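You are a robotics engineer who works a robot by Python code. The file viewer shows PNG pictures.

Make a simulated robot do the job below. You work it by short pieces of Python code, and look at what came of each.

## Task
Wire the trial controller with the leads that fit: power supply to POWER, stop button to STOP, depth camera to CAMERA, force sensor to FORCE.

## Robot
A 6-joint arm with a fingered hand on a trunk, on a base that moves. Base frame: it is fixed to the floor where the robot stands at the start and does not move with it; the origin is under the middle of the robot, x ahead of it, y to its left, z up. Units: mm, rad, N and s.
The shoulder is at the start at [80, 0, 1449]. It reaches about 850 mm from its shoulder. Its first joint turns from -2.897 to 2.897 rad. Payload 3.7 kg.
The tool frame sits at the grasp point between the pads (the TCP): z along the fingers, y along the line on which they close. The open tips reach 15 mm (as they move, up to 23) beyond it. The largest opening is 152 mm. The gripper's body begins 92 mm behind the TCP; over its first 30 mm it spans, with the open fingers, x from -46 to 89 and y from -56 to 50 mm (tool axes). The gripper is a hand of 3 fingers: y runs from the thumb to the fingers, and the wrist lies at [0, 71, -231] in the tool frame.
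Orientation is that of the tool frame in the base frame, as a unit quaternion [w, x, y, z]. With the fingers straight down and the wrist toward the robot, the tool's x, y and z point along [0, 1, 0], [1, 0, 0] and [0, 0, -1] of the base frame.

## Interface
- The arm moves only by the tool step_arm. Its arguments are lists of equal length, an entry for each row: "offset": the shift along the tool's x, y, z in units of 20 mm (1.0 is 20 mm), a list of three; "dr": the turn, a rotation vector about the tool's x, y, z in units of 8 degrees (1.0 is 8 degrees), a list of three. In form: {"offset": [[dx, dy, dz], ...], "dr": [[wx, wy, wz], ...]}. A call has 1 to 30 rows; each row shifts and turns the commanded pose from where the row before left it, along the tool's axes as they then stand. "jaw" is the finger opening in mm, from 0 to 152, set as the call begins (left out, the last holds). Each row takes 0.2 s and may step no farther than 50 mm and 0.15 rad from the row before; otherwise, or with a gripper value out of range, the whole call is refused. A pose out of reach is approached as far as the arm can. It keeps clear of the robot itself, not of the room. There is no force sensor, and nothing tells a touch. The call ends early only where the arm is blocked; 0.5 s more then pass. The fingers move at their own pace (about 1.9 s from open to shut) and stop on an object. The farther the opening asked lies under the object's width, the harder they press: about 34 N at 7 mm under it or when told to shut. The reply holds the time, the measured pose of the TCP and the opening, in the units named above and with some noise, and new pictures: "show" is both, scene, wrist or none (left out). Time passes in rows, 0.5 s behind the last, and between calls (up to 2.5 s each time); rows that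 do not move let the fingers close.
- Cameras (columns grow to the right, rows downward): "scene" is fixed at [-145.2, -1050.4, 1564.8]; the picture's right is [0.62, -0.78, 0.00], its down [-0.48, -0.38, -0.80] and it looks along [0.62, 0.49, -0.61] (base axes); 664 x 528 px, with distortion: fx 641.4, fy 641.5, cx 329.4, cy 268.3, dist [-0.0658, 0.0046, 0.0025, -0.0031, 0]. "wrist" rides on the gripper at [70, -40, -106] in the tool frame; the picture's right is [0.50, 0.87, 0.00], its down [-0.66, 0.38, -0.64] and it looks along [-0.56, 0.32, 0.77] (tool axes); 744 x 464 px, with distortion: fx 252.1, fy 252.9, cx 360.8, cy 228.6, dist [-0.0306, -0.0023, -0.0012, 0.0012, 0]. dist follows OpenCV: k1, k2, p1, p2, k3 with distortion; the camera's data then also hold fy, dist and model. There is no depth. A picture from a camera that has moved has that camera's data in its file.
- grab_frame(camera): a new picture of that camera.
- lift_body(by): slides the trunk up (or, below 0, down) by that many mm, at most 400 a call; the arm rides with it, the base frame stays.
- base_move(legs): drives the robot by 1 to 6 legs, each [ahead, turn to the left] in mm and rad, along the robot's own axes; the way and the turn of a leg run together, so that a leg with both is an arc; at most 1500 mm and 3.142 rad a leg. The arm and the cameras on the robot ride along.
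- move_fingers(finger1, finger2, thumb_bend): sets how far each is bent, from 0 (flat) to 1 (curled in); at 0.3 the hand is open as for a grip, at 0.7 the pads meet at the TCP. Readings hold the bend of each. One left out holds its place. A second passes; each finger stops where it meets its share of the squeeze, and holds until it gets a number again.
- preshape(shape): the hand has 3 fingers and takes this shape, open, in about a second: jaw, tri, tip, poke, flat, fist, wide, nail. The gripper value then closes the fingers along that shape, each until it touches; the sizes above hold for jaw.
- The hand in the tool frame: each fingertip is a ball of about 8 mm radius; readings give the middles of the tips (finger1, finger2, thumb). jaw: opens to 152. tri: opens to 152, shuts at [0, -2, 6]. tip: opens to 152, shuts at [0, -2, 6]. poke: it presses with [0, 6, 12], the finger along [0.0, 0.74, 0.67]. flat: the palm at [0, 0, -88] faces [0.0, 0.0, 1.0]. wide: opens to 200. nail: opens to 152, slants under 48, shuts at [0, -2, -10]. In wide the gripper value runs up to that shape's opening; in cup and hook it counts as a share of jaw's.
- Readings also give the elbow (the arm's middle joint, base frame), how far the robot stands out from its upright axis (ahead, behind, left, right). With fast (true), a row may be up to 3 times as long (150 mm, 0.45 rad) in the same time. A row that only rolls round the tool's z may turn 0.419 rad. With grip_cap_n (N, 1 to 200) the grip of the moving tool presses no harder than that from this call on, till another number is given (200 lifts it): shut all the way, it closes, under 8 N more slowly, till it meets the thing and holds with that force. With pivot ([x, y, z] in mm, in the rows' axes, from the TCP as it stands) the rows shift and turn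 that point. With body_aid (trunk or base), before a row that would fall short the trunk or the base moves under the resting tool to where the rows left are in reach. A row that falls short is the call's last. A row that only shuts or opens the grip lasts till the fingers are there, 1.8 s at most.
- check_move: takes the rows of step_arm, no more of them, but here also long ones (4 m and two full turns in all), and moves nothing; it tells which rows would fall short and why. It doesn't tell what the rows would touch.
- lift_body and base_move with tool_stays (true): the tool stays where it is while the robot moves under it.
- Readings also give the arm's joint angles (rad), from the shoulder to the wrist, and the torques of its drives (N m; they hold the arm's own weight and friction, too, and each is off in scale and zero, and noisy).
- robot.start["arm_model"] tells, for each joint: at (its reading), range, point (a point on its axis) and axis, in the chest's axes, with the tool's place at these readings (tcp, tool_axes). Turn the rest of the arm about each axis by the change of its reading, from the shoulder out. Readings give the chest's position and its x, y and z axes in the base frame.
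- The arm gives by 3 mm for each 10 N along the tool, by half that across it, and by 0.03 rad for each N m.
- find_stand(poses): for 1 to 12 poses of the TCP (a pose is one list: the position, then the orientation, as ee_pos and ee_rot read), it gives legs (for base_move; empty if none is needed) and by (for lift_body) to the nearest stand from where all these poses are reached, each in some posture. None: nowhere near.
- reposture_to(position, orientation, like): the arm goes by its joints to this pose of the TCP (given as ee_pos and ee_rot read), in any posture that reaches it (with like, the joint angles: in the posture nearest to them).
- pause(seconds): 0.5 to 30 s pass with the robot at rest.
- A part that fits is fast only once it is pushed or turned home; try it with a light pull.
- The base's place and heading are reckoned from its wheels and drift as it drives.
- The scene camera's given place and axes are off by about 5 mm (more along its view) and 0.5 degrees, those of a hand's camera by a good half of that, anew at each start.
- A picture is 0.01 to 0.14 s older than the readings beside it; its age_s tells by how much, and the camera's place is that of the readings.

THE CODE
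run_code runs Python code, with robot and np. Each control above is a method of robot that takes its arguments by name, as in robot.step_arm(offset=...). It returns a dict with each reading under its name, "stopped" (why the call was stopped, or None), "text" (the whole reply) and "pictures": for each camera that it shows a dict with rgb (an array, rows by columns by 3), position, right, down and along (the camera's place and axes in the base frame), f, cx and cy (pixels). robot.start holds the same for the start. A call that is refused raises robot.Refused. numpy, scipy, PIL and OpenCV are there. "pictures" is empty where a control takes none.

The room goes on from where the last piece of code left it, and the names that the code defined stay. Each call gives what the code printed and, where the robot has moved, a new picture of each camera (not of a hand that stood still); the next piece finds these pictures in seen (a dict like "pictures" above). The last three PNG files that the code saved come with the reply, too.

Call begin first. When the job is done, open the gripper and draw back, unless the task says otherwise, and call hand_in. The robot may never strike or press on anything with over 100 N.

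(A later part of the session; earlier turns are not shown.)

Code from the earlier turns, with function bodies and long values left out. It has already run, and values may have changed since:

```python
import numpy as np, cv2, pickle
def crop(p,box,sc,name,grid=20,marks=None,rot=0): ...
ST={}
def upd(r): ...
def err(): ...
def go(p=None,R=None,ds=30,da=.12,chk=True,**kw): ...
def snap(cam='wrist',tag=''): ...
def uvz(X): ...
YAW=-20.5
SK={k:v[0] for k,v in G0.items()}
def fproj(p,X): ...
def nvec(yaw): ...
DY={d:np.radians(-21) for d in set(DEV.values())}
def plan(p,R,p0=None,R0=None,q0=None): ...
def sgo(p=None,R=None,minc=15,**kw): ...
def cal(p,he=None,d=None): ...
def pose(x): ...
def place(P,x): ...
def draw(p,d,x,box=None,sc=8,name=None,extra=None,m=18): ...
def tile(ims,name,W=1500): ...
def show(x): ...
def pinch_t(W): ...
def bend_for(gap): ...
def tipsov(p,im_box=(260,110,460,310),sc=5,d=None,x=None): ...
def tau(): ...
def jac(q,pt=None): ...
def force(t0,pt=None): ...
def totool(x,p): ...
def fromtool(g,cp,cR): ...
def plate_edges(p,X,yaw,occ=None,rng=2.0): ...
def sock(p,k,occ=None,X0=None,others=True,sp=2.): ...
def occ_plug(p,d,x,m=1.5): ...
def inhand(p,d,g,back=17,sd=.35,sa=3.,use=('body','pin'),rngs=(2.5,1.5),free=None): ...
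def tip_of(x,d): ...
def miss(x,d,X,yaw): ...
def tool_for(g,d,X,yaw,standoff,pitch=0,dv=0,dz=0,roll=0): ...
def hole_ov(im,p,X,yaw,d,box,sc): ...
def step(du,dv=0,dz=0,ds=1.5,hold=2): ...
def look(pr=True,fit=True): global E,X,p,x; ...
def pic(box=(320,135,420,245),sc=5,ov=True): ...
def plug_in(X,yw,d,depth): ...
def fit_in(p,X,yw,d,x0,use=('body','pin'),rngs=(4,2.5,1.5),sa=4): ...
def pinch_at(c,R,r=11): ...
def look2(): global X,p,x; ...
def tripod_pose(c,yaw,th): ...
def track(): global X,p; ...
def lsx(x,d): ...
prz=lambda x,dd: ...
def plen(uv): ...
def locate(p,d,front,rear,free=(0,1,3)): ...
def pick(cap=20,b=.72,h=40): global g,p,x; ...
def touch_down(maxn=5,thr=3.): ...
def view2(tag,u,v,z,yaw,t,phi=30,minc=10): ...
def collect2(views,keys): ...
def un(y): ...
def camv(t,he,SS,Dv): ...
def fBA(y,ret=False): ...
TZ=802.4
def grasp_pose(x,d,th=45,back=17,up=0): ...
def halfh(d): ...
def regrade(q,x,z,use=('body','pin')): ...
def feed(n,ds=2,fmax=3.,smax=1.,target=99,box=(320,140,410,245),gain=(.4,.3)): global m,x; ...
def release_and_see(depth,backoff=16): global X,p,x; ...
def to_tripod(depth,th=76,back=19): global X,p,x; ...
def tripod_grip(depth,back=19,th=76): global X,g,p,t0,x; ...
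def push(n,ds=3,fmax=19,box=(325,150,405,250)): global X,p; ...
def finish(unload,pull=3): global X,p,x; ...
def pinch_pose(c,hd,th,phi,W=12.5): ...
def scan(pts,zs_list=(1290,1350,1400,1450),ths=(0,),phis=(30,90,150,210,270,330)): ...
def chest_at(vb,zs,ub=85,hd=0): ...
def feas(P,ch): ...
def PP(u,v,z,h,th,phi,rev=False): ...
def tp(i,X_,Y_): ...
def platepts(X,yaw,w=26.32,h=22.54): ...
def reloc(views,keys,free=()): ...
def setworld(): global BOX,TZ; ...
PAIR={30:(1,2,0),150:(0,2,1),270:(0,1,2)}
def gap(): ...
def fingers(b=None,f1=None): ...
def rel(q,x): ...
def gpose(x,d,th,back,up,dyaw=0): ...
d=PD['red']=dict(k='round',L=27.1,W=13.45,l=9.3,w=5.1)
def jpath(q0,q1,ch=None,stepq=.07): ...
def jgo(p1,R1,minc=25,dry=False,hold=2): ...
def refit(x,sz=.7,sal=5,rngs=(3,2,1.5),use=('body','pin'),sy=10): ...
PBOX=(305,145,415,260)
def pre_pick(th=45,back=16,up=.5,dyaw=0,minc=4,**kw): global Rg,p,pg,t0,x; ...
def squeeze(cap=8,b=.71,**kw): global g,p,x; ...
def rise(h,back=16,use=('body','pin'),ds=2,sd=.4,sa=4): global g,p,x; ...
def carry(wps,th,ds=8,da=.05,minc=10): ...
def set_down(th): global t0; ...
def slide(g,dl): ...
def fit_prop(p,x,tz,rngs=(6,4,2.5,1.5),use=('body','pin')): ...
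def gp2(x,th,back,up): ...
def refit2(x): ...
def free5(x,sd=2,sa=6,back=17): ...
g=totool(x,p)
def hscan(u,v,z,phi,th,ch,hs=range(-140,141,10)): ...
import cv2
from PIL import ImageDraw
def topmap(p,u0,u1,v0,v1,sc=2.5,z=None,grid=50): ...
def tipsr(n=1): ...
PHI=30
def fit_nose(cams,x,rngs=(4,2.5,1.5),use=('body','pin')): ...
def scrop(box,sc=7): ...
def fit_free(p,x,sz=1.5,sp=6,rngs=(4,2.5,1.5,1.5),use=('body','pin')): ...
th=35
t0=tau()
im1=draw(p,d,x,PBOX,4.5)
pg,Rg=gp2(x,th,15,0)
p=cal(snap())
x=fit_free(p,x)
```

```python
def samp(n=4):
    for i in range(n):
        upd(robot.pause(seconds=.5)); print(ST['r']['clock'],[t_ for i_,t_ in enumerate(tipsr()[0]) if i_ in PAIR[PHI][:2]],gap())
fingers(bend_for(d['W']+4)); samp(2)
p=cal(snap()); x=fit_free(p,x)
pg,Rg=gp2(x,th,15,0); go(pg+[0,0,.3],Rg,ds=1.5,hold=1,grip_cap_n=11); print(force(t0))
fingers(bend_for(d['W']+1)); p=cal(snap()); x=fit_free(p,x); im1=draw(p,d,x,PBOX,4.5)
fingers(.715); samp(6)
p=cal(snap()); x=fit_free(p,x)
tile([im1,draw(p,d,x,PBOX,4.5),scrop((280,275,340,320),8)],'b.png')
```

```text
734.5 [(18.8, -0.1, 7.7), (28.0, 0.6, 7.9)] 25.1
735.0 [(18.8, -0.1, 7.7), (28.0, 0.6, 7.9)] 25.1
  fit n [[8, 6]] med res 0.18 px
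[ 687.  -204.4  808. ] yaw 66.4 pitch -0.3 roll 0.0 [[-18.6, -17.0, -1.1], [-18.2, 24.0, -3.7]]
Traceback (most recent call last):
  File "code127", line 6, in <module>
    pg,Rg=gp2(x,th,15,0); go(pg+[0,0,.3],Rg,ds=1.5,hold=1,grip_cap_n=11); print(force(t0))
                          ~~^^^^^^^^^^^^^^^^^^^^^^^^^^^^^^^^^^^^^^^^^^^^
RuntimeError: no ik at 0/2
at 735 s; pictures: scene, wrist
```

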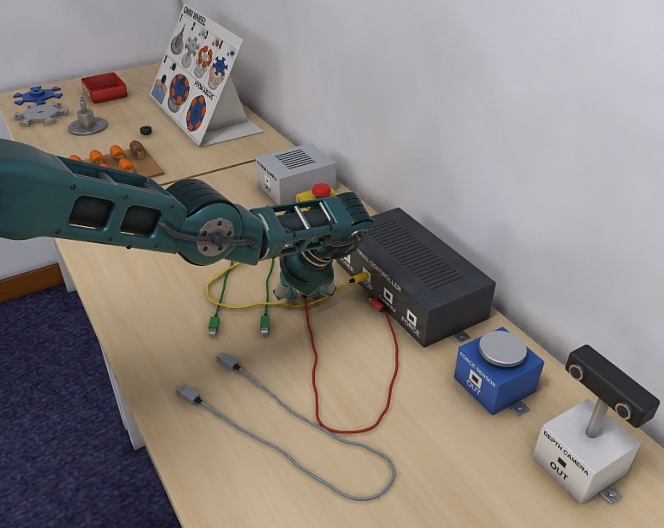

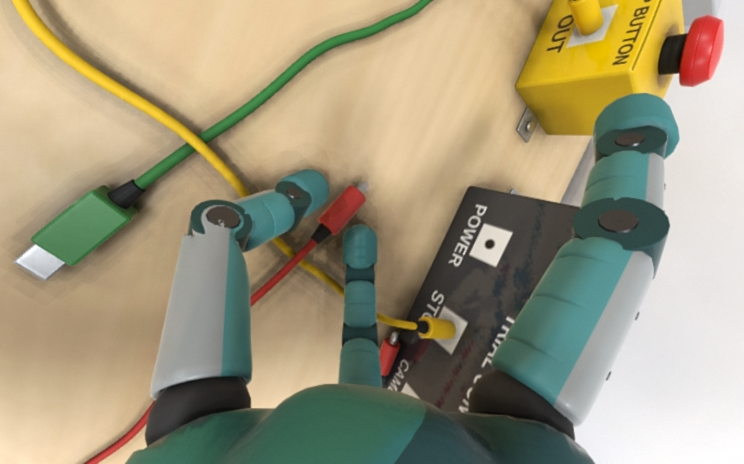

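```python
print(force(t0),err(),ST['q'].round(2))
go(ST['cp']+[0,0,5],ds=2,hold=2); print(force(t0),tipsr(),err())
fingers(bend_for(d['W']+4)); print(tipsr()); fingers(bend_for(d['W']+12)); print(tipsr());
p=cal(snap()); x=locate(p,d,(352,194),(324,229)); print(rel(p,x)); x=fit_free(p,x)
draw(p,d,x,PBOX,6).save('b.png')
```

```text
[-1.1 -2.4 11.2] (array([-0.07, -0.14,  7.18]), array([0.44, 0.23, 0.35])) [-0.12  0.87  0.    0.47  0.5  -1.74 -0.11]
[ 0.9 -1.1  4.3] ([(113.5, 0.3, -12.2), (18.8, -0.1, 7.7), (30.9, -0.5, 8.8)], [0.04, 0.64, 0.62]) (array([1.53, 0.36, 2.88]), array([0.23, 0.06, 0.43]))
([(113.5, 0.3, -12.2), (19.0, -0.8, 5.8), (17.5, 0.4, 4.4)], [0.04, 0.64, 0.64])
([(113.5, 0.3, -12.2), (25.3, 0.4, 6.3), (24.9, -0.4, 5.8)], [0.04, 0.61, 0.61])
  fit n [[72, 19]] med res 0.33 px
[ 689.1 -206.3  807.6] yaw 64.4 pitch 0.0 roll 0.0
[[-21.4, -20.0, 3.4], [-19.1, 23.0, 3.9]]
  fit n [[73, 18]] med res 0.10 px
[ 687.8 -206.4  809.6] yaw 60.9 pitch -6.3 roll 0.0 [[-19.5, -22.4, -0.7], [-19.9, 20.7, -0.3]]
at 738 s; pictures: scene, wrist, b.png
```

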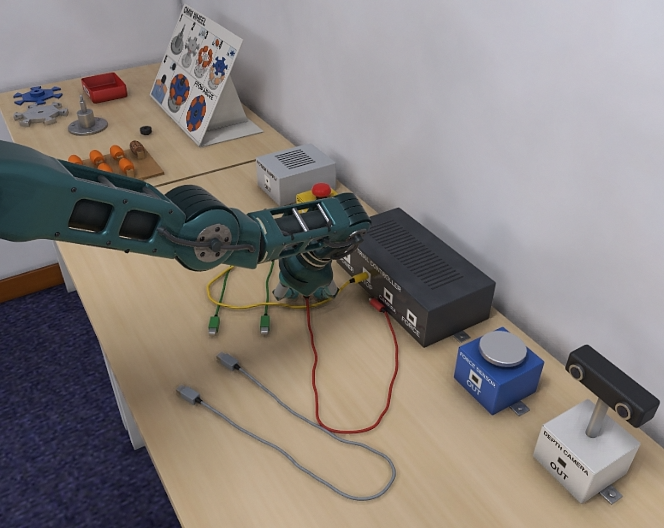

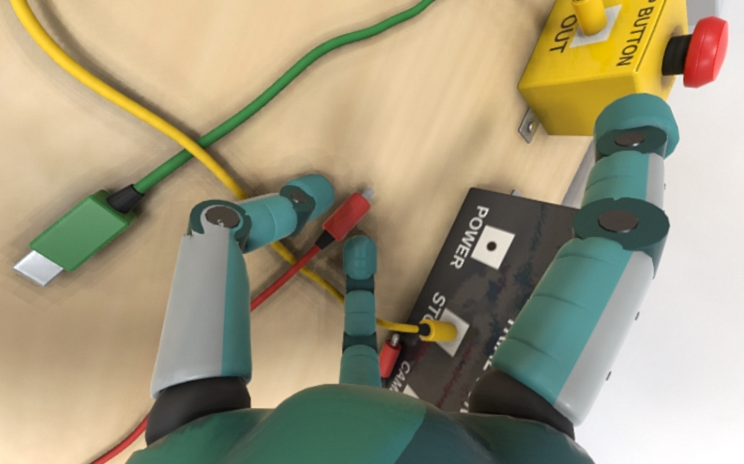

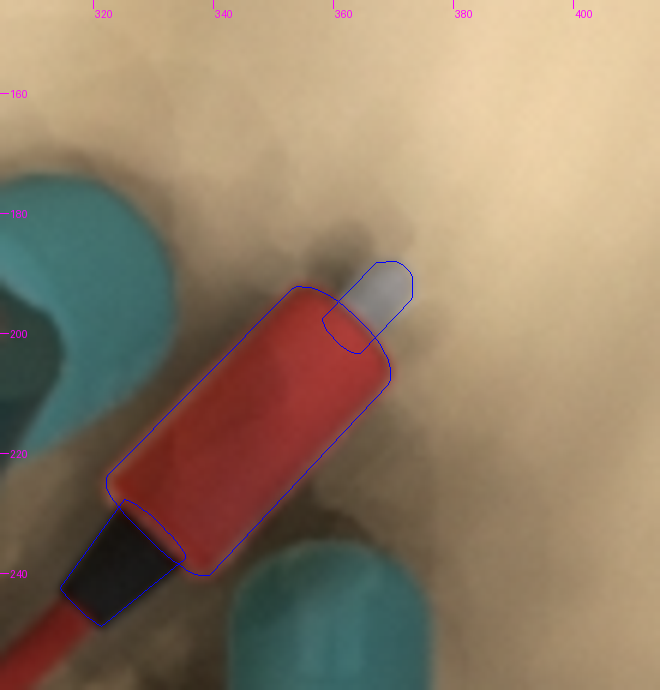

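```python
def gp3(x,th,back,up,hd=None,zmin=7.8):
    c=place(np.array([[-back,0,0.]]),x)[0]; c[2]=max(c[2]+up,TZ+zmin); return pinch_pose(c,x[3] if hd is None else np.radians(YAW+hd),th,PHI,d['W']-1)
go(hold=1,grip_cap_n=16); fingers(bend_for(d['W']+3)); 
p=cal(snap()); x=fit_free(p,x)
pg,Rg=gp3(x,th,15,0,60); print(uvz(pg),uvz(ST['cp']))
go(pg,Rg,ds=1.5,hold=2); print(force(t0),err(),tipsr())
p=cal(snap()); x=fit_free(p,x); im1=draw(p,d,x,PBOX,4.5)
upd(robot.move_fingers(thumb_bend=.662)); print(tipsr())
upd(robot.move_fingers(finger2=.74)); samp(6); print(force(t0))
p=cal(snap()); x=fit_free(p,x)
tile([im1,draw(p,d,x,PBOX,4.5),scrop((280,275,340,320),8)],'b.png')
```

```text
fit n [[50, 19]] med res 0.10 px
[ 686.9 -205.7  809. ] yaw 61.9 pitch -4.4 roll 0.0 [[-17.8, -19.2, 2.8], [-17.1, 15.5, 1.9]]
[ 681.3 -216.2  819.6] [ 682.2 -217.6  823.6]
[-0.1 -0.5  1.5] (array([-0.12,  0.63,  1.59]), array([0.13, 0.2 , 0.08])) ([(113.5, 0.3, -12.2), (20.2, -0.4, 5.9), (19.3, 0.2, 6.0)], [0.04, 0.64, 0.64])
  fit n [[53, 18]] med res 0.08 px
[ 686.1 -205.2  808.2] yaw 61.5 pitch -5.1 roll 0.0 [[-17.1, -18.7, -0.5], [-15.9, 15.8, -0.3]]
([(113.5, 0.3, -12.2), (18.9, -0.1, 6.9), (16.8, -0.4, 5.5)], [0.04, 0.64, 0.65])
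744.9 [(16.0, -1.1, 4.9), (16.7, -0.3, 5.6)] 12.7
745.5 [(15.2, -0.3, 6.2), (13.7, -0.2, 5.4)] 9.0
746.0 [(12.7, 0.9, 4.8), (18.9, -0.3, 4.5)] 10.9
746.7 [(14.2, 0.1, 6.0), (13.7, 0.7, 7.0)] 8.5
747.2 [(13.3, -0.3, 5.2), (18.2, -0.2, 4.5)] 11.5
747.7 [(14.0, -0.3, 5.5), (13.9, -0.2, 7.5)] 8.3
[-1.6 -0.4  2. ]
  fit n [[33, 18]] med res 0.06 px
[ 689.2 -202.8  807.7] yaw 57.0 pitch -1.4 roll 0.0 [[-17.4, -13.2, 3.1], [-17.8, 11.1, 1.3]]
at 748 s; pictures: scene, wrist, b.png
```

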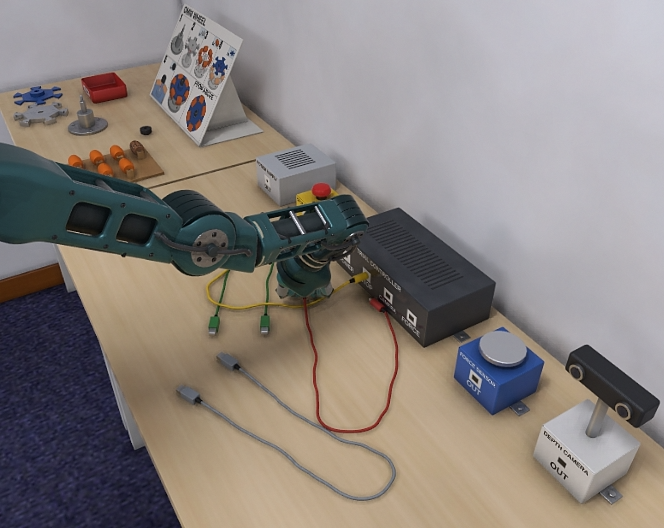

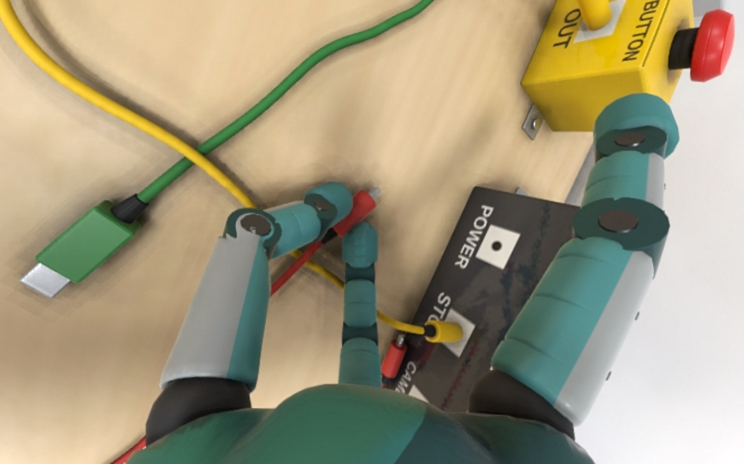

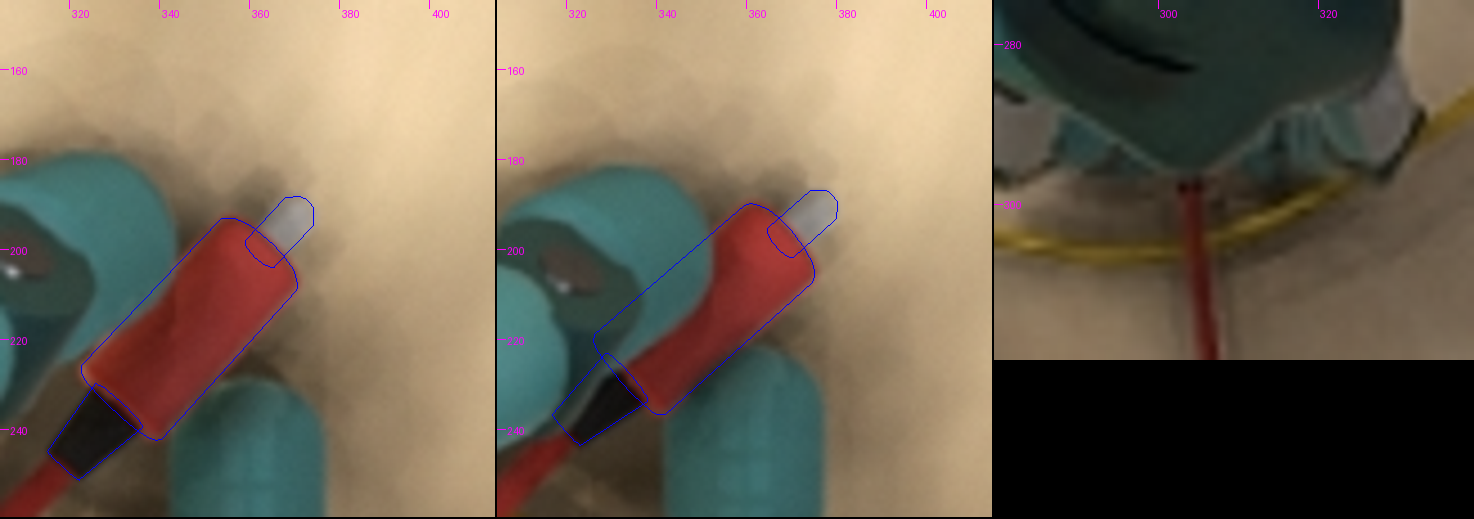

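```python
def regrip(cap,b,back=15,hd=None,zmin=7.5,n=6):
    global p,x,g,t0
    fingers(bend_for(d['W']+1)); go(ST['cp']+[0,0,3],ds=2,hold=1,grip_cap_n=cap); fingers(bend_for(d['W']+3)); t0=tau()
    p=cal(snap()); x=fit_free(p,x,rngs=(6,4,2.5,1.5))
    pg,Rg=gp3(x,th,back,0,hd,zmin); go(pg+[0,0,1.5],Rg,ds=1.5,hold=1); fingers(bend_for(d['W']+.5)); go(pg,Rg,ds=1.5,hold=2); print(force(t0),tipsr())
    p=cal(snap()); x=fit_free(p,x); im1=draw(p,d,x,PBOX,4.5)
    fingers(b); samp(n); print(force(t0))
    p=cal(snap()); x=fit_free(p,x); g=totool(x,p)
    return [im1,draw(p,d,x,PBOX,4.5)]
tile(regrip(12,.72,hd=58),'b.png')
```

```text
fit n [[50, 17]] med res 0.10 px
[ 686.1 -203.8  808.3] yaw 61.4 pitch -6.8 roll 0.0 [[-18.6, -18.6, 1.5], [-17.2, 14.5, 1.9]]
[ 0.5 -0.1  0.9] ([(113.5, 0.3, -12.2), (17.9, 0.3, 6.9), (18.2, 0.1, 5.8)], [0.04, 0.65, 0.65])
  fit n [[38, 18]] med res 0.10 px
[ 685.  -202.8  808.1] yaw 61.5 pitch -6.3 roll 0.0 [[-16.7, -16.7, -1.3], [-15.4, 14.4, -0.1]]
755.5 [(15.4, -0.5, 6.8), (14.4, -0.3, 6.6)] 9.9
756.0 [(15.4, -0.5, 6.8), (14.4, -0.3, 6.6)] 9.9
756.5 [(15.4, -0.5, 6.8), (14.4, -0.3, 6.6)] 9.9
757.0 [(15.4, -0.5, 6.8), (14.4, -0.3, 6.6)] 9.9
757.6 [(15.4, -0.5, 6.8), (14.4, -0.3, 6.6)] 9.9
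758.1 [(15.4, -0.5, 6.8), (14.4, -0.3, 6.6)] 9.9
[-0.2 -0.2  1.4]
  fit n [[30, 17]] med res 0.08 px
[ 686.7 -202.   808. ] yaw 59.3 pitch -4.1 roll 0.0 [[-16.1, -14.6, 0.7], [-15.8, 11.3, 0.8]]
at 758 s; pictures: scene, wrist, b.png
```

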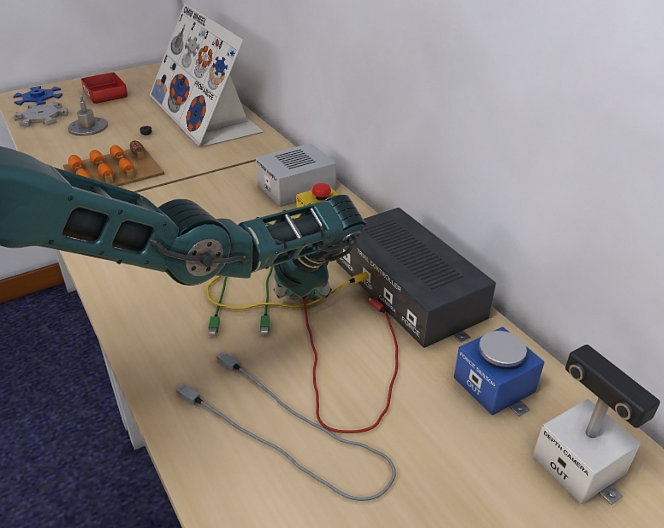

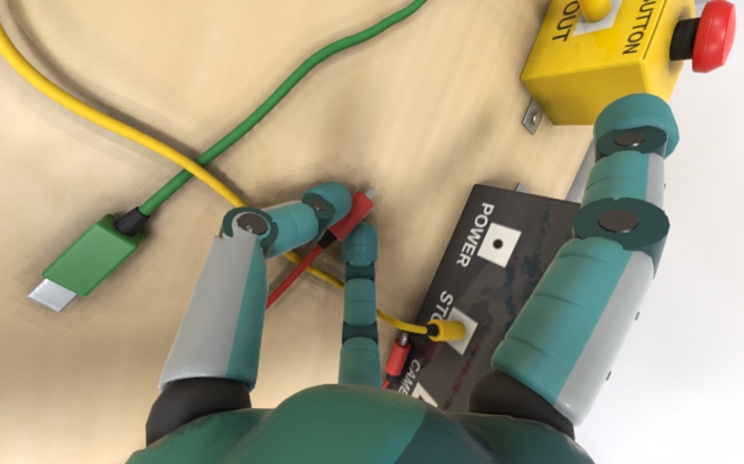

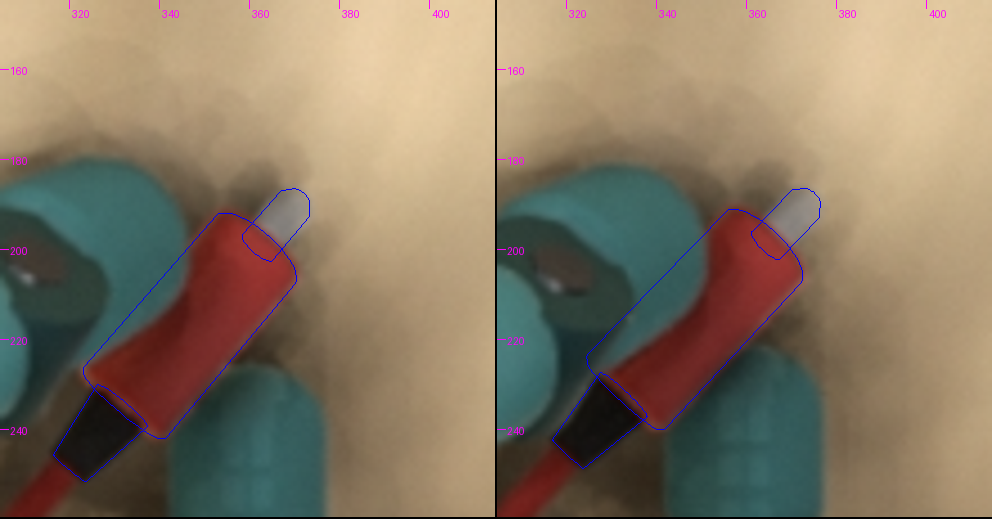

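```python
ims=[rise(8)]
print(tipsr(),gap())
carry([(692,-195,TZ+15,35)],38,ds=4,da=.04,minc=5); p=cal(snap()); x=free5(fromtool(g,p['cp'],p['cR']),back=16); ims.append(draw(p,d,x,PBOX,3.8))
if abs(gap()-9.9)<1.5:
    carry([(712,-182,TZ+14,0)],40,ds=4,da=.04,minc=5); p=cal(snap()); x=free5(fromtool(g,p['cp'],p['cR']),back=16); ims.append(draw(p,d,x,PBOX,3.8))
print(tipsr())
tile(ims,'b.png')
```

```text
[ 686.7 -202.   816. ] yaw 59.3 pitch -4.1 roll 0.0 -> [ 686.7 -202.   815.4] yaw 58.9 pitch -5.9 roll 0.0 10.5 [33, 18] [[-16.1, -14.7, 0.7], [-14.5, 11.8, -0.1]]
([(113.5, 0.3, -12.2), (15.4, -0.5, 6.8), (14.7, 0.4, 8.2)], [0.04, 0.66, 0.68]) 10.5
[ 704.6 -184.   813.9] yaw 36.5 pitch -4.5 roll -0.0 [35, 17] [[-16.1, -15.1, 0.5], [-14.3, 11.4, -0.3]] 10.5
Traceback (most recent call last):
  File "code131", line 5, in <module>
    carry([(712,-182,TZ+14,0)],40,ds=4,da=.04,minc=5); p=cal(snap()); x=free5(fromtool(g,p['cp'],p['cR']),back=16); ims.append(draw(p,d,x,PBOX,3.8))
    ~~~~~^^^^^^^^^^^^^^^^^^^^^^^^^^^^^^^^^^^^^^^^^^^^
  File "code92", line 4, in carry
    sgo(*pinch_pose(B(u,v,z),np.radians(YAW+h),th,PHI,d['W']-1),ds=ds,da=da,minc=minc)
    ~~~^^^^^^^^^^^^^^^^^^^^^^^^^^^^^^^^^^^^^^^^^^^^^^^^^^^^^^^^^^^^^^^^^^^^^^^^^^^^^^^
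RuntimeError: unsafe (np.float64(0.3938371796334228), np.float64(4.406565023464054), array([-0.357,  0.501,  0.   ,  1.161,  0.487, -1.215,  1.116]))
at 763 s; pictures: scene, wrist
```

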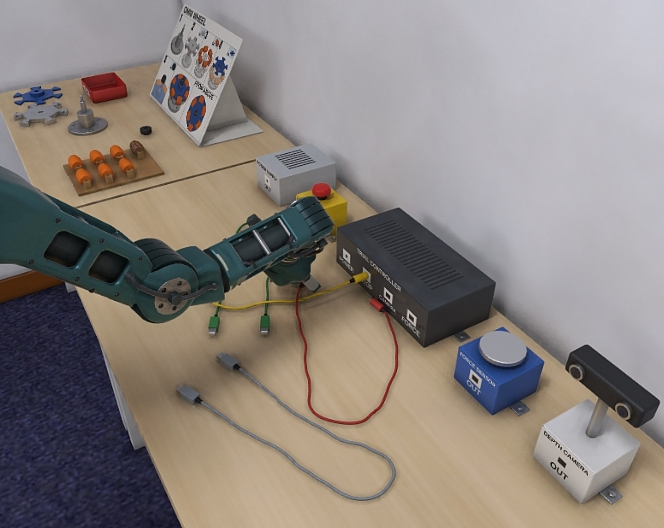

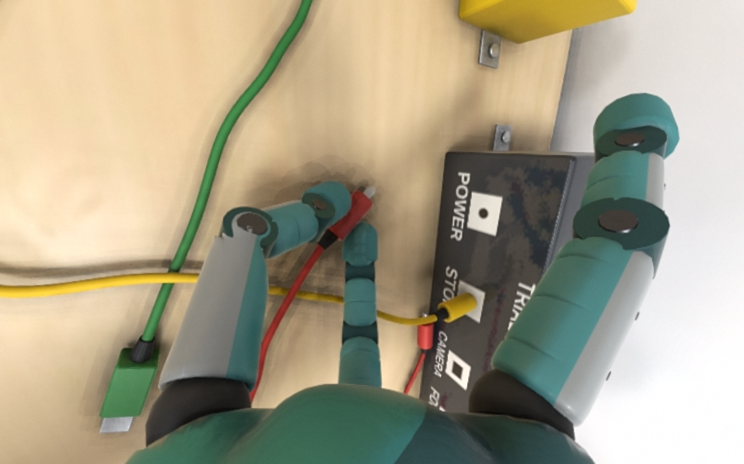

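```python
carry([(712,-182,TZ+15,0)],40,ds=4,da=.04,minc=3); p=cal(snap()); x=free5(fromtool(g,p['cp'],p['cR']),back=16); ims=[draw(p,d,x,PBOX,3.8)]
print(tipsr()); t0=tau()
c=ST['cp']+ST['cR']@np.mean(np.array(ST['r']['fingertips'])[[1,2]],0); print(c[2]-TZ)
for z in (9,7.5,6.5):
    c=ST['cp']+ST['cR']@np.mean(np.array(ST['r']['fingertips'])[[1,2]],0)
    go(ST['cp']+[0,0,TZ+z-c[2]],ds=1.5,hold=2); p=cal(snap()); print(z,force(t0),err()[0]); x=free5(fromtool(g,p['cp'],p['cR']),back=16)
ims.append(draw(p,d,x,PBOX,3.8))
xf=regrade(p,x,TZ+d['W']/2); print(show(xf),rel(p,xf)); ims.append(draw(p,d,xf,PBOX,3.8))
tile(ims,'b.png')
```

```text
[ 728.6 -180.1  814.2] yaw 1.8 pitch -3.7 roll -0.1 [35, 14] [[-15.9, -14.0, -0.3], [-14.2, 11.4, -0.3]] 9.4
([(113.5, 0.3, -12.2), (14.6, 0.3, 7.5), (14.7, 0.4, 8.2)], [0.04, 0.66, 0.68])
13.987778726210763
9 [-1.2  0.5  0.7] [-1.41 -0.48 -0.6 ]
[ 728.6 -180.   809.1] yaw 2.1 pitch -4.4 roll -0.1 [29, 15] [[-15.9, -14.0, -0.3], [-14.1, 11.4, -0.3]] 9.4
7.5 [-0.4  0.7  1.6] [-1.41 -0.38  0.6 ]
[ 728.7 -180.2  807.8] yaw 2.3 pitch -3.2 roll -0.1 [30, 15] [[-16.0, -13.8, -0.3], [-15.3, 11.6, -0.0]] 9.4
6.5 [-0.6  1.   3.7] [-0.41  0.72  2.86]
[ 728.7 -180.4  806.9] yaw 2.0 pitch -2.7 roll -0.1 [30, 15] [[-15.7, -14.5, -0.4], [-15.4, 11.7, -0.1]] 10.2
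[ 728.5 -180.   807.6] yaw 3.2 pitch 0.0 roll -0.1 [[-15.8, -14.6, -0.3], [-14.9, 11.6, -0.1]]
at 770 s; pictures: scene, wrist, b.png
```

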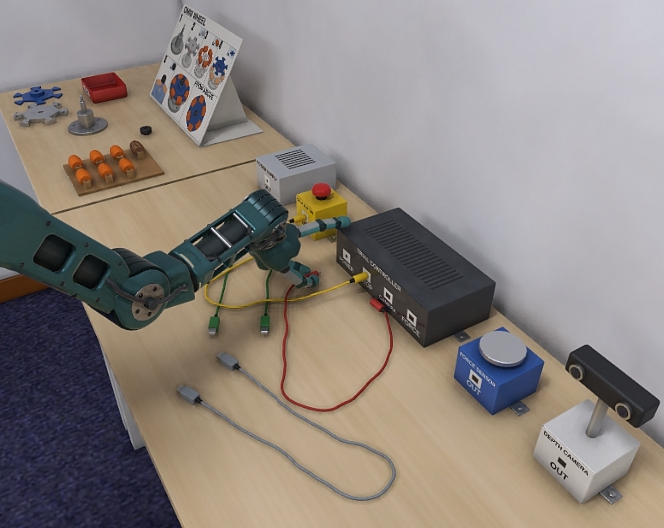

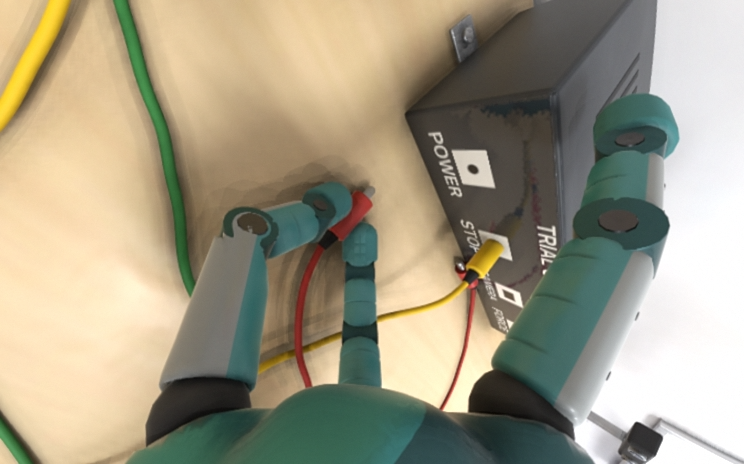

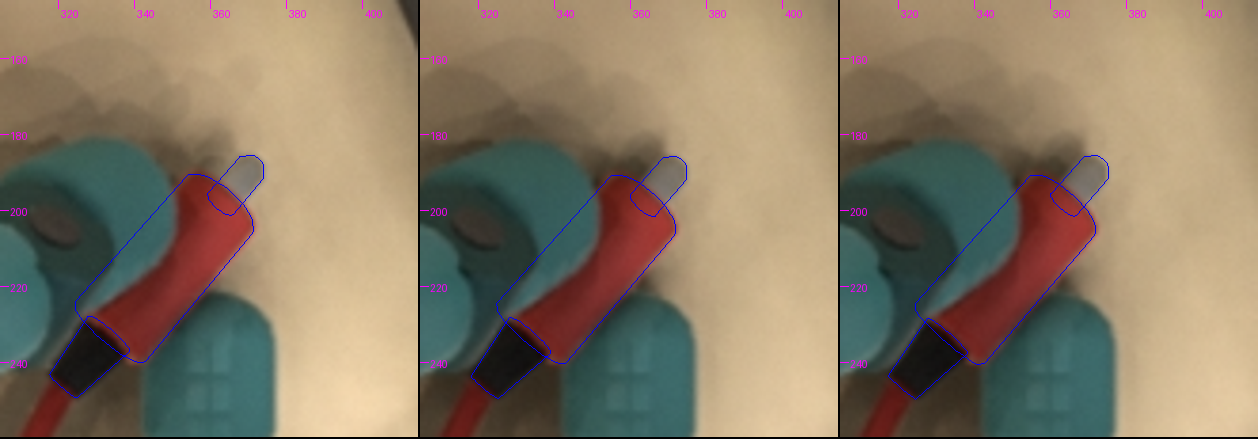

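```python
go(ST['cp']+[0,0,8],ds=2,hold=2); p=cal(snap())
x=free5(fromtool(g,p['cp'],p['cR']),sd=.7,back=16); g=totool(x,p)
k='POWER'; yw=DY['C']; print(np.degrees(yw),uvz(SK[k]))
X,n=sock(p,k,occ_plug(p,d,x),X0=SK[k],sp=3); print(uvz(X),n)
pt,Rt=tool_for(g,d,X,yw,18); print(plan(pt,Rt))
sgo(pt,Rt,ds=4,da=.03,minc=3,hold=2); t0=tau()
m=look()
tile([pic(),pic(ov=False),scrop((315,240,375,285),9)],'b.png')
```

```text
[ 728.8 -180.3  814. ] yaw 1.8 pitch -4.4 roll -0.1 [31, 13] [[-15.8, -14.6, 0.0], [-14.3, 11.1, 0.2]] 9.7
-21.662807202880707 [ 786.6 -200.8  838.9]
[ 785.1 -202.1  839.7] [[23, 19, 23, 19], [23, 10, 17, 19]]
(np.float64(0.7905450715033124), np.float64(8.659091925100597), array([-0.322,  0.519,  0.   ,  1.189,  0.462, -1.184,  1.116]))
miss [-17.45   0.23   0.24] (rigid [-17.55   0.57   0.08] ) yaw -0.7 pitch 0.3 roll 0.0 sock [ 784.7 -202.6  839.6] F [0. 0. 0.] gap 9.7
at 774 s; pictures: scene, wrist, b.png
```

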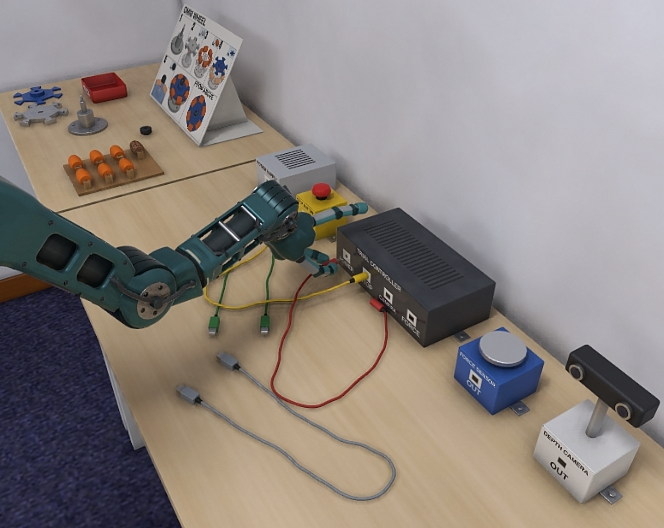

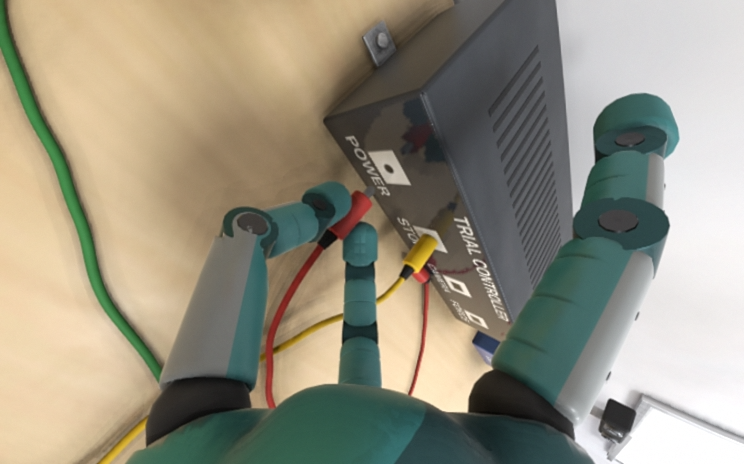

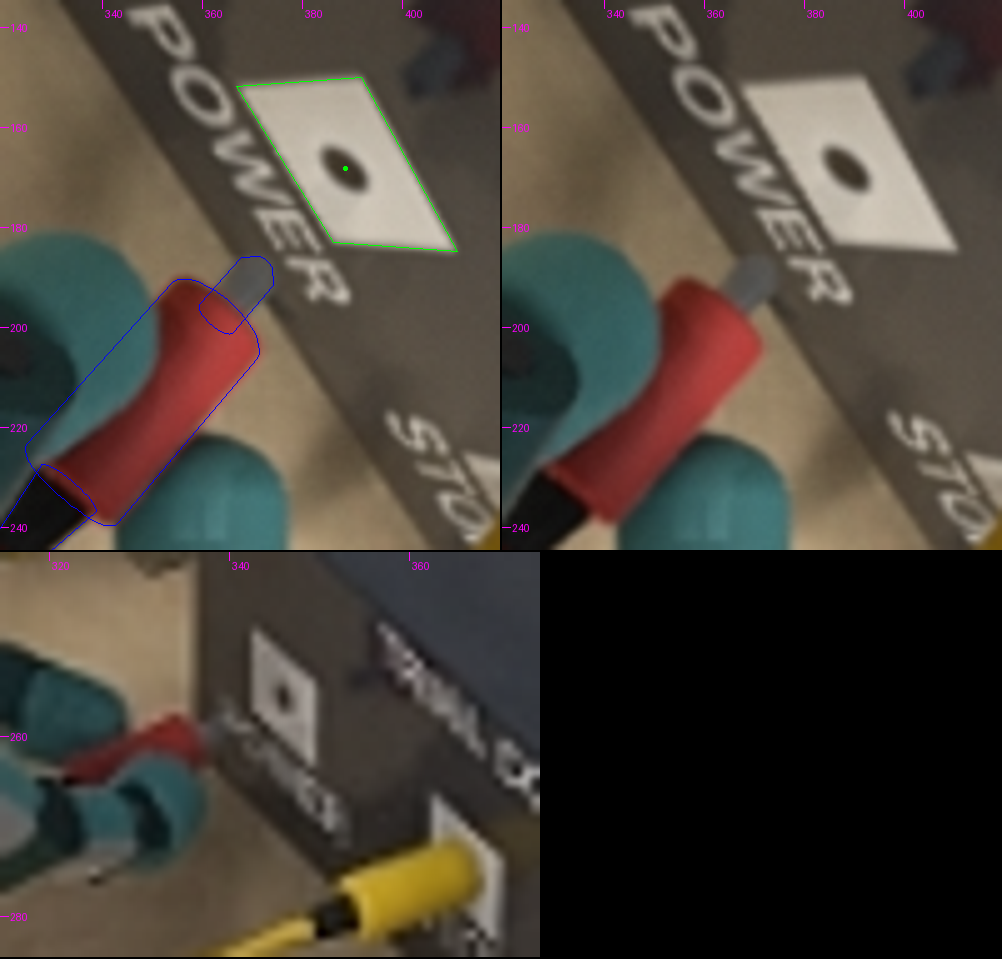

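```python
step(-m[0]-8,-m[1],-m[2],ds=3); m=look(); ims=[pic((335,150,405,225),6,False)]
step(-m[0]-2.5,-m[1],-m[2],ds=2); m=look(); ims+=[pic((335,150,405,225),6,False),pic((335,150,405,225),6),scrop((328,243,360,271),15)]
tile(ims,'b.png')
```

```text
miss [-7.96  0.2   1.28] (rigid [-8.1   0.16  0.36] ) yaw -0.0 pitch 2.0 roll 0.0 sock [ 784.7 -202.4  839.1] F [ 1.4  0.8 -1.4] gap 8.9
miss [-1.99 -0.47 -0.83] (rigid [-2.07 -0.42 -0.91] ) yaw -0.1 pitch 0.1 roll 0.0 sock [ 784.1 -202.   839.1] F [ 0.4  0.4 -0.4] gap 8.9
at 778 s; pictures: scene, wrist, b.png
```

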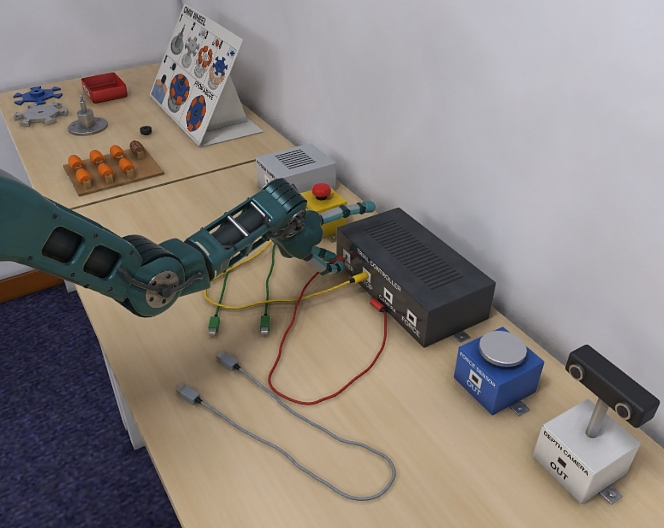

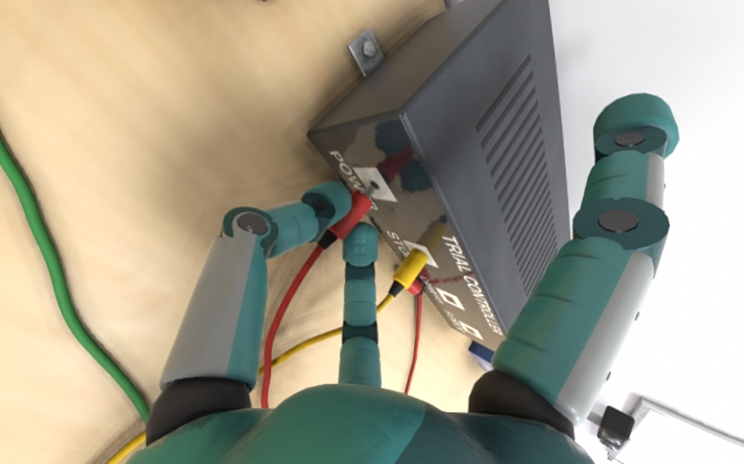

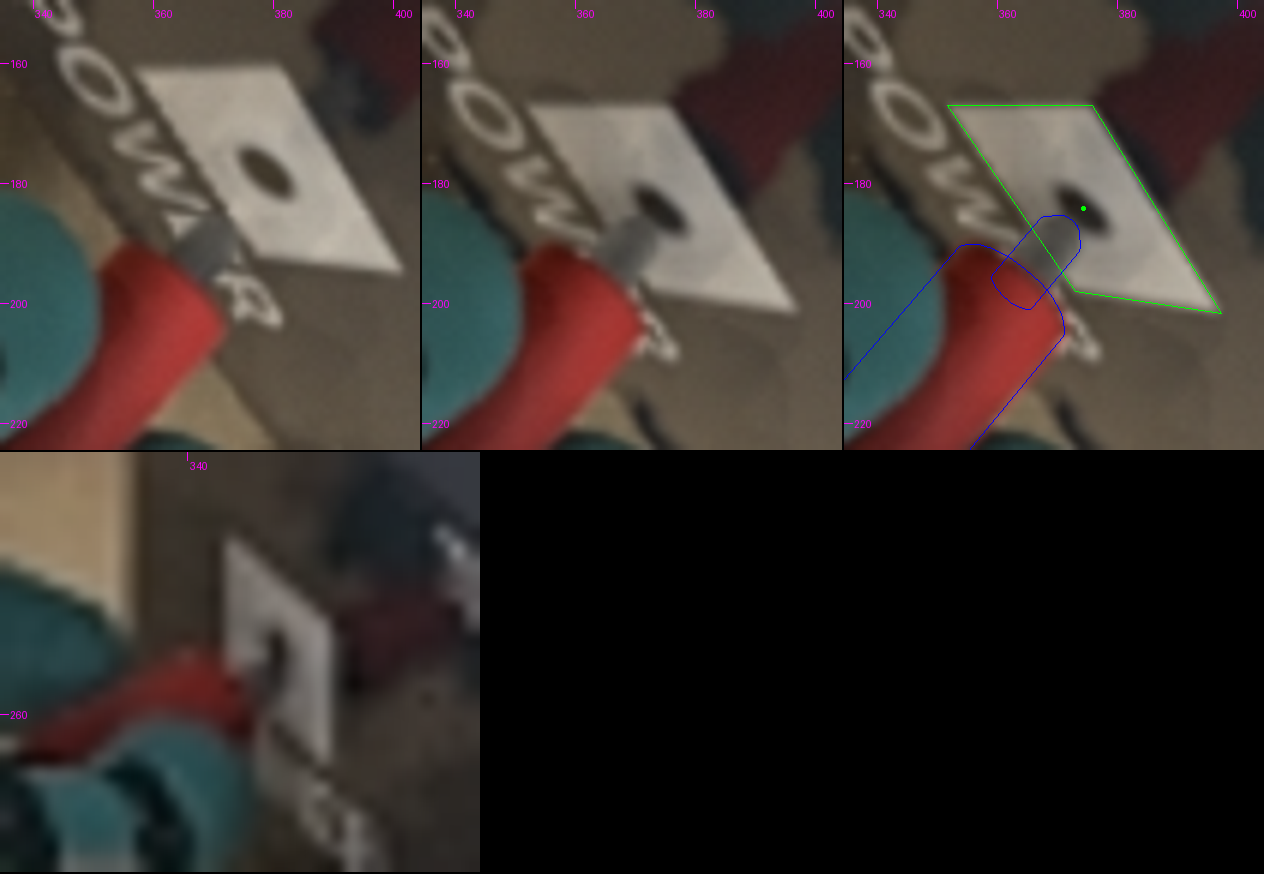

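```python
def sav(n=4):
    L=[robot.grab_frame(camera='scene')['pictures']['scene'] for i in range(n)]; s=dict(L[0]); s['rgb']=np.mean([a['rgb'] for a in L],0).astype(np.uint8); return s
def scene_ov(s,hole_px,x,box,sc):
    im=crop(s,box,sc,None); dr=ImageDraw.Draw(im); off=np.array(hole_px)-fproj(s,X[None])[0]
    def ring(xx,r):
        a=np.linspace(0,2*np.pi,24); return np.c_[np.full(24,xx),r*np.cos(a),r*np.sin(a)]
    for P in (np.r_[ring(0,d['w']/2),ring(d['l'],d['w']/2)],np.r_[ring(0,d['W']/2),ring(-d['L'],d['W']/2)]):
        uv=(fproj(s,place(P,x))+off-np.array(box[:2])+.5)*sc; h=cv2.convexHull(uv.astype(np.float32))[:,0]; dr.line([tuple(q) for q in np.r_[h,h[:1]]],fill=(0,255,255))
    return im
step(-m[0]-1.2,-m[1],-m[2],ds=1); m=look(); s=sav(3)
g_=s['rgb'].astype(float).mean(2); sub=g_[246:268,340:353]; w=np.clip(sub-80,0,None); print(np.round(sub[4:16,2:11]))
tile([pic((335,150,405,225),6,False),pic((335,150,405,225),6),crop(s,(328,243,360,271),15,None),scene_ov(s,(345.9,255.6),x,(328,243,360,271),15)],'b.png',1000)
```

```text
miss [-1.47  0.58 -1.13] (rigid [-1.58  0.57 -1.32] ) yaw -0.0 pitch 0.3 roll 0.0 sock [ 784.4 -202.6  840.3] F [ 1.6  0.7 -2.3] gap 8.9
[[ 42. 104. 119.  86.  46.  47.  47.  41.  30.]
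 [ 43. 100. 112. 121.  90.  50.  43.  46.  43.]
 [ 39.  91. 115. 121. 126.  98.  52.  44.  50.]
 [ 37.  95. 109. 118. 124. 130. 103.  47.  32.]
 [ 39.  89. 100.  89.  91. 121. 124. 112.  26.]
 [ 41.  92. 107.  74.  34.  99. 120. 130.  53.]
 [ 51.  98. 108.  82.  28.  76. 115. 127.  53.]
 [ 54.  75.  70.  60.  45.  81. 110. 118.  48.]
 [ 53.  41.  57.  56.  64.  96. 105. 114.  44.]
 [ 50.  47.  45.  48.  82.  99. 102. 115.  49.]
 [ 44.  39.  37.  55.  78.  95. 100. 115.  53.]
 [ 51.  32.  33.  67.  47.  74. 101. 117.  54.]]
at 779 s; pictures: scene, wrist, b.png
```

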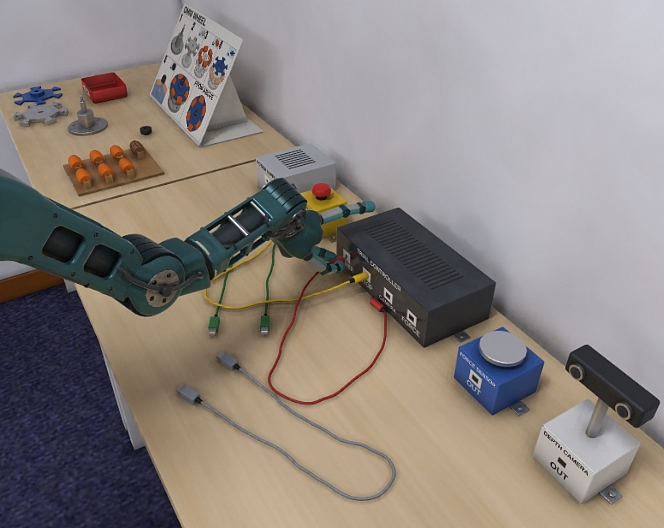

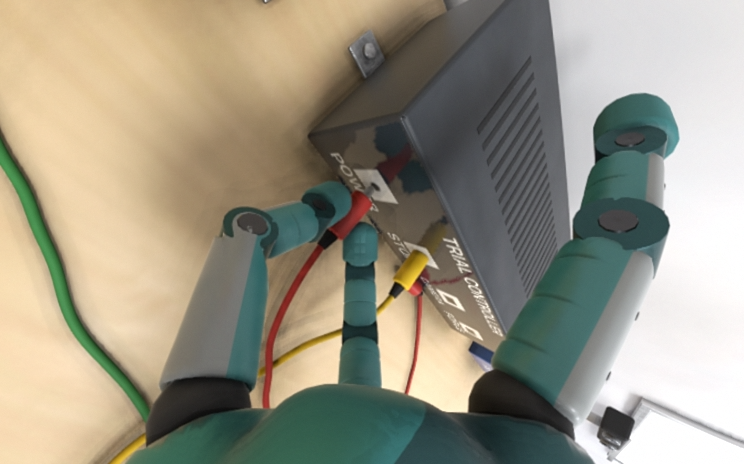

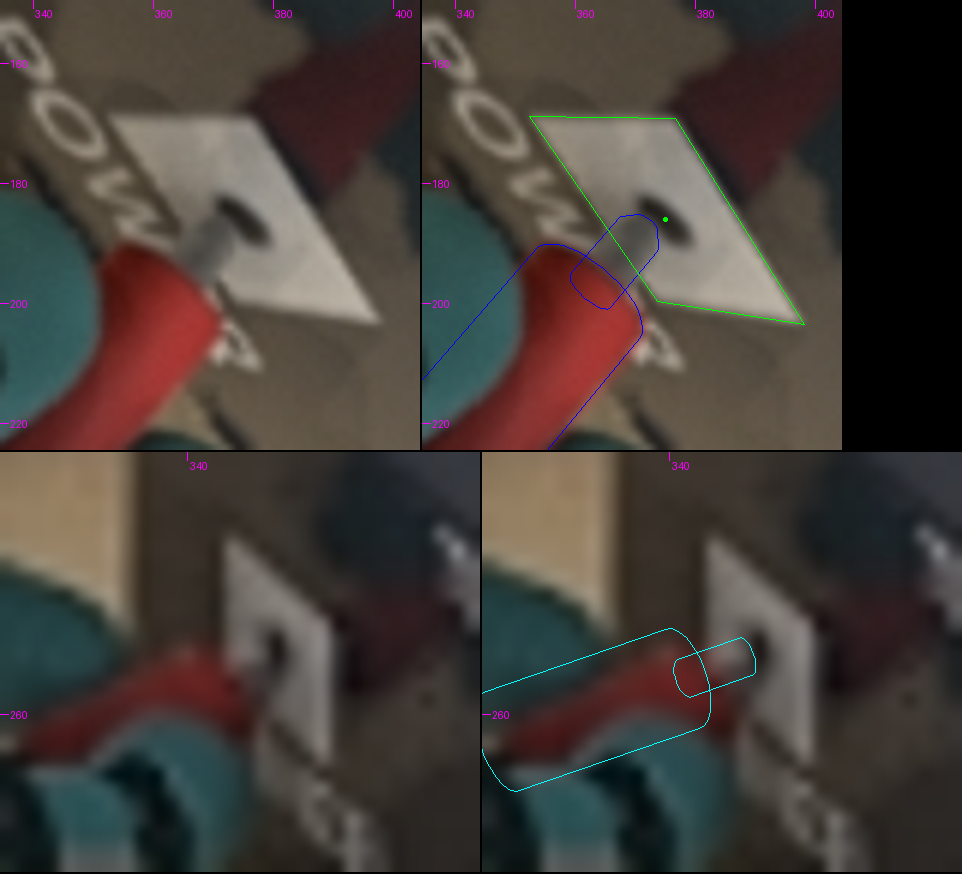

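```python
box=(318,240,378,290); sc=22
im=scene_ov(s,(346.1,255.5),x,box,sc); dr=ImageDraw.Draw(im); off=np.array((346.1,255.5))-fproj(s,X[None])[0]; print(off)
T=ST['cp']+np.array(ST['r']['fingertips'])@ST['cR'].T
for t_ in T[1:]:
    uv=(fproj(s,t_[None])[0]+off-np.array(box[:2])+.5)*sc; r_=8*s['f']/((t_-s['position'])@s['along'])*sc; dr.ellipse([uv[0]-r_,uv[1]-r_,uv[0]+r_,uv[1]+r_],outline=(255,255,0))
a=np.linspace(0,2*np.pi,24); ring=lambda xx,r:np.c_[np.full(24,xx),r*np.cos(a),r*np.sin(a)]
xy=np.r_[X+SK['STOP']-SK['POWER'],yw,0,0]
uv=(fproj(s,place(np.r_[ring(0,6.75),ring(-27.15,6.75)],xy))+off-np.array(box[:2])+.5)*sc; h=cv2.convexHull(uv.astype(np.float32))[:,0]; dr.line([tuple(q) for q in np.r_[h,h[:1]]],fill=(0,255,255))
e=np.cross([0,0,1],nvec(yw)); Pq=np.array([X+e*a_*13.15+np.array([0,0,b_*11.25]) for a_,b_ in((1,1),(1,-1),(-1,-1),(-1,1),(1,1))])
dr.line([tuple(q) for q in (fproj(s,Pq)+off-np.array(box[:2])+.5)*sc],fill=(0,255,0))
im.save('b.png')
```

```text
[-4.553  3.809]
at 779 s; pictures: b.png
```

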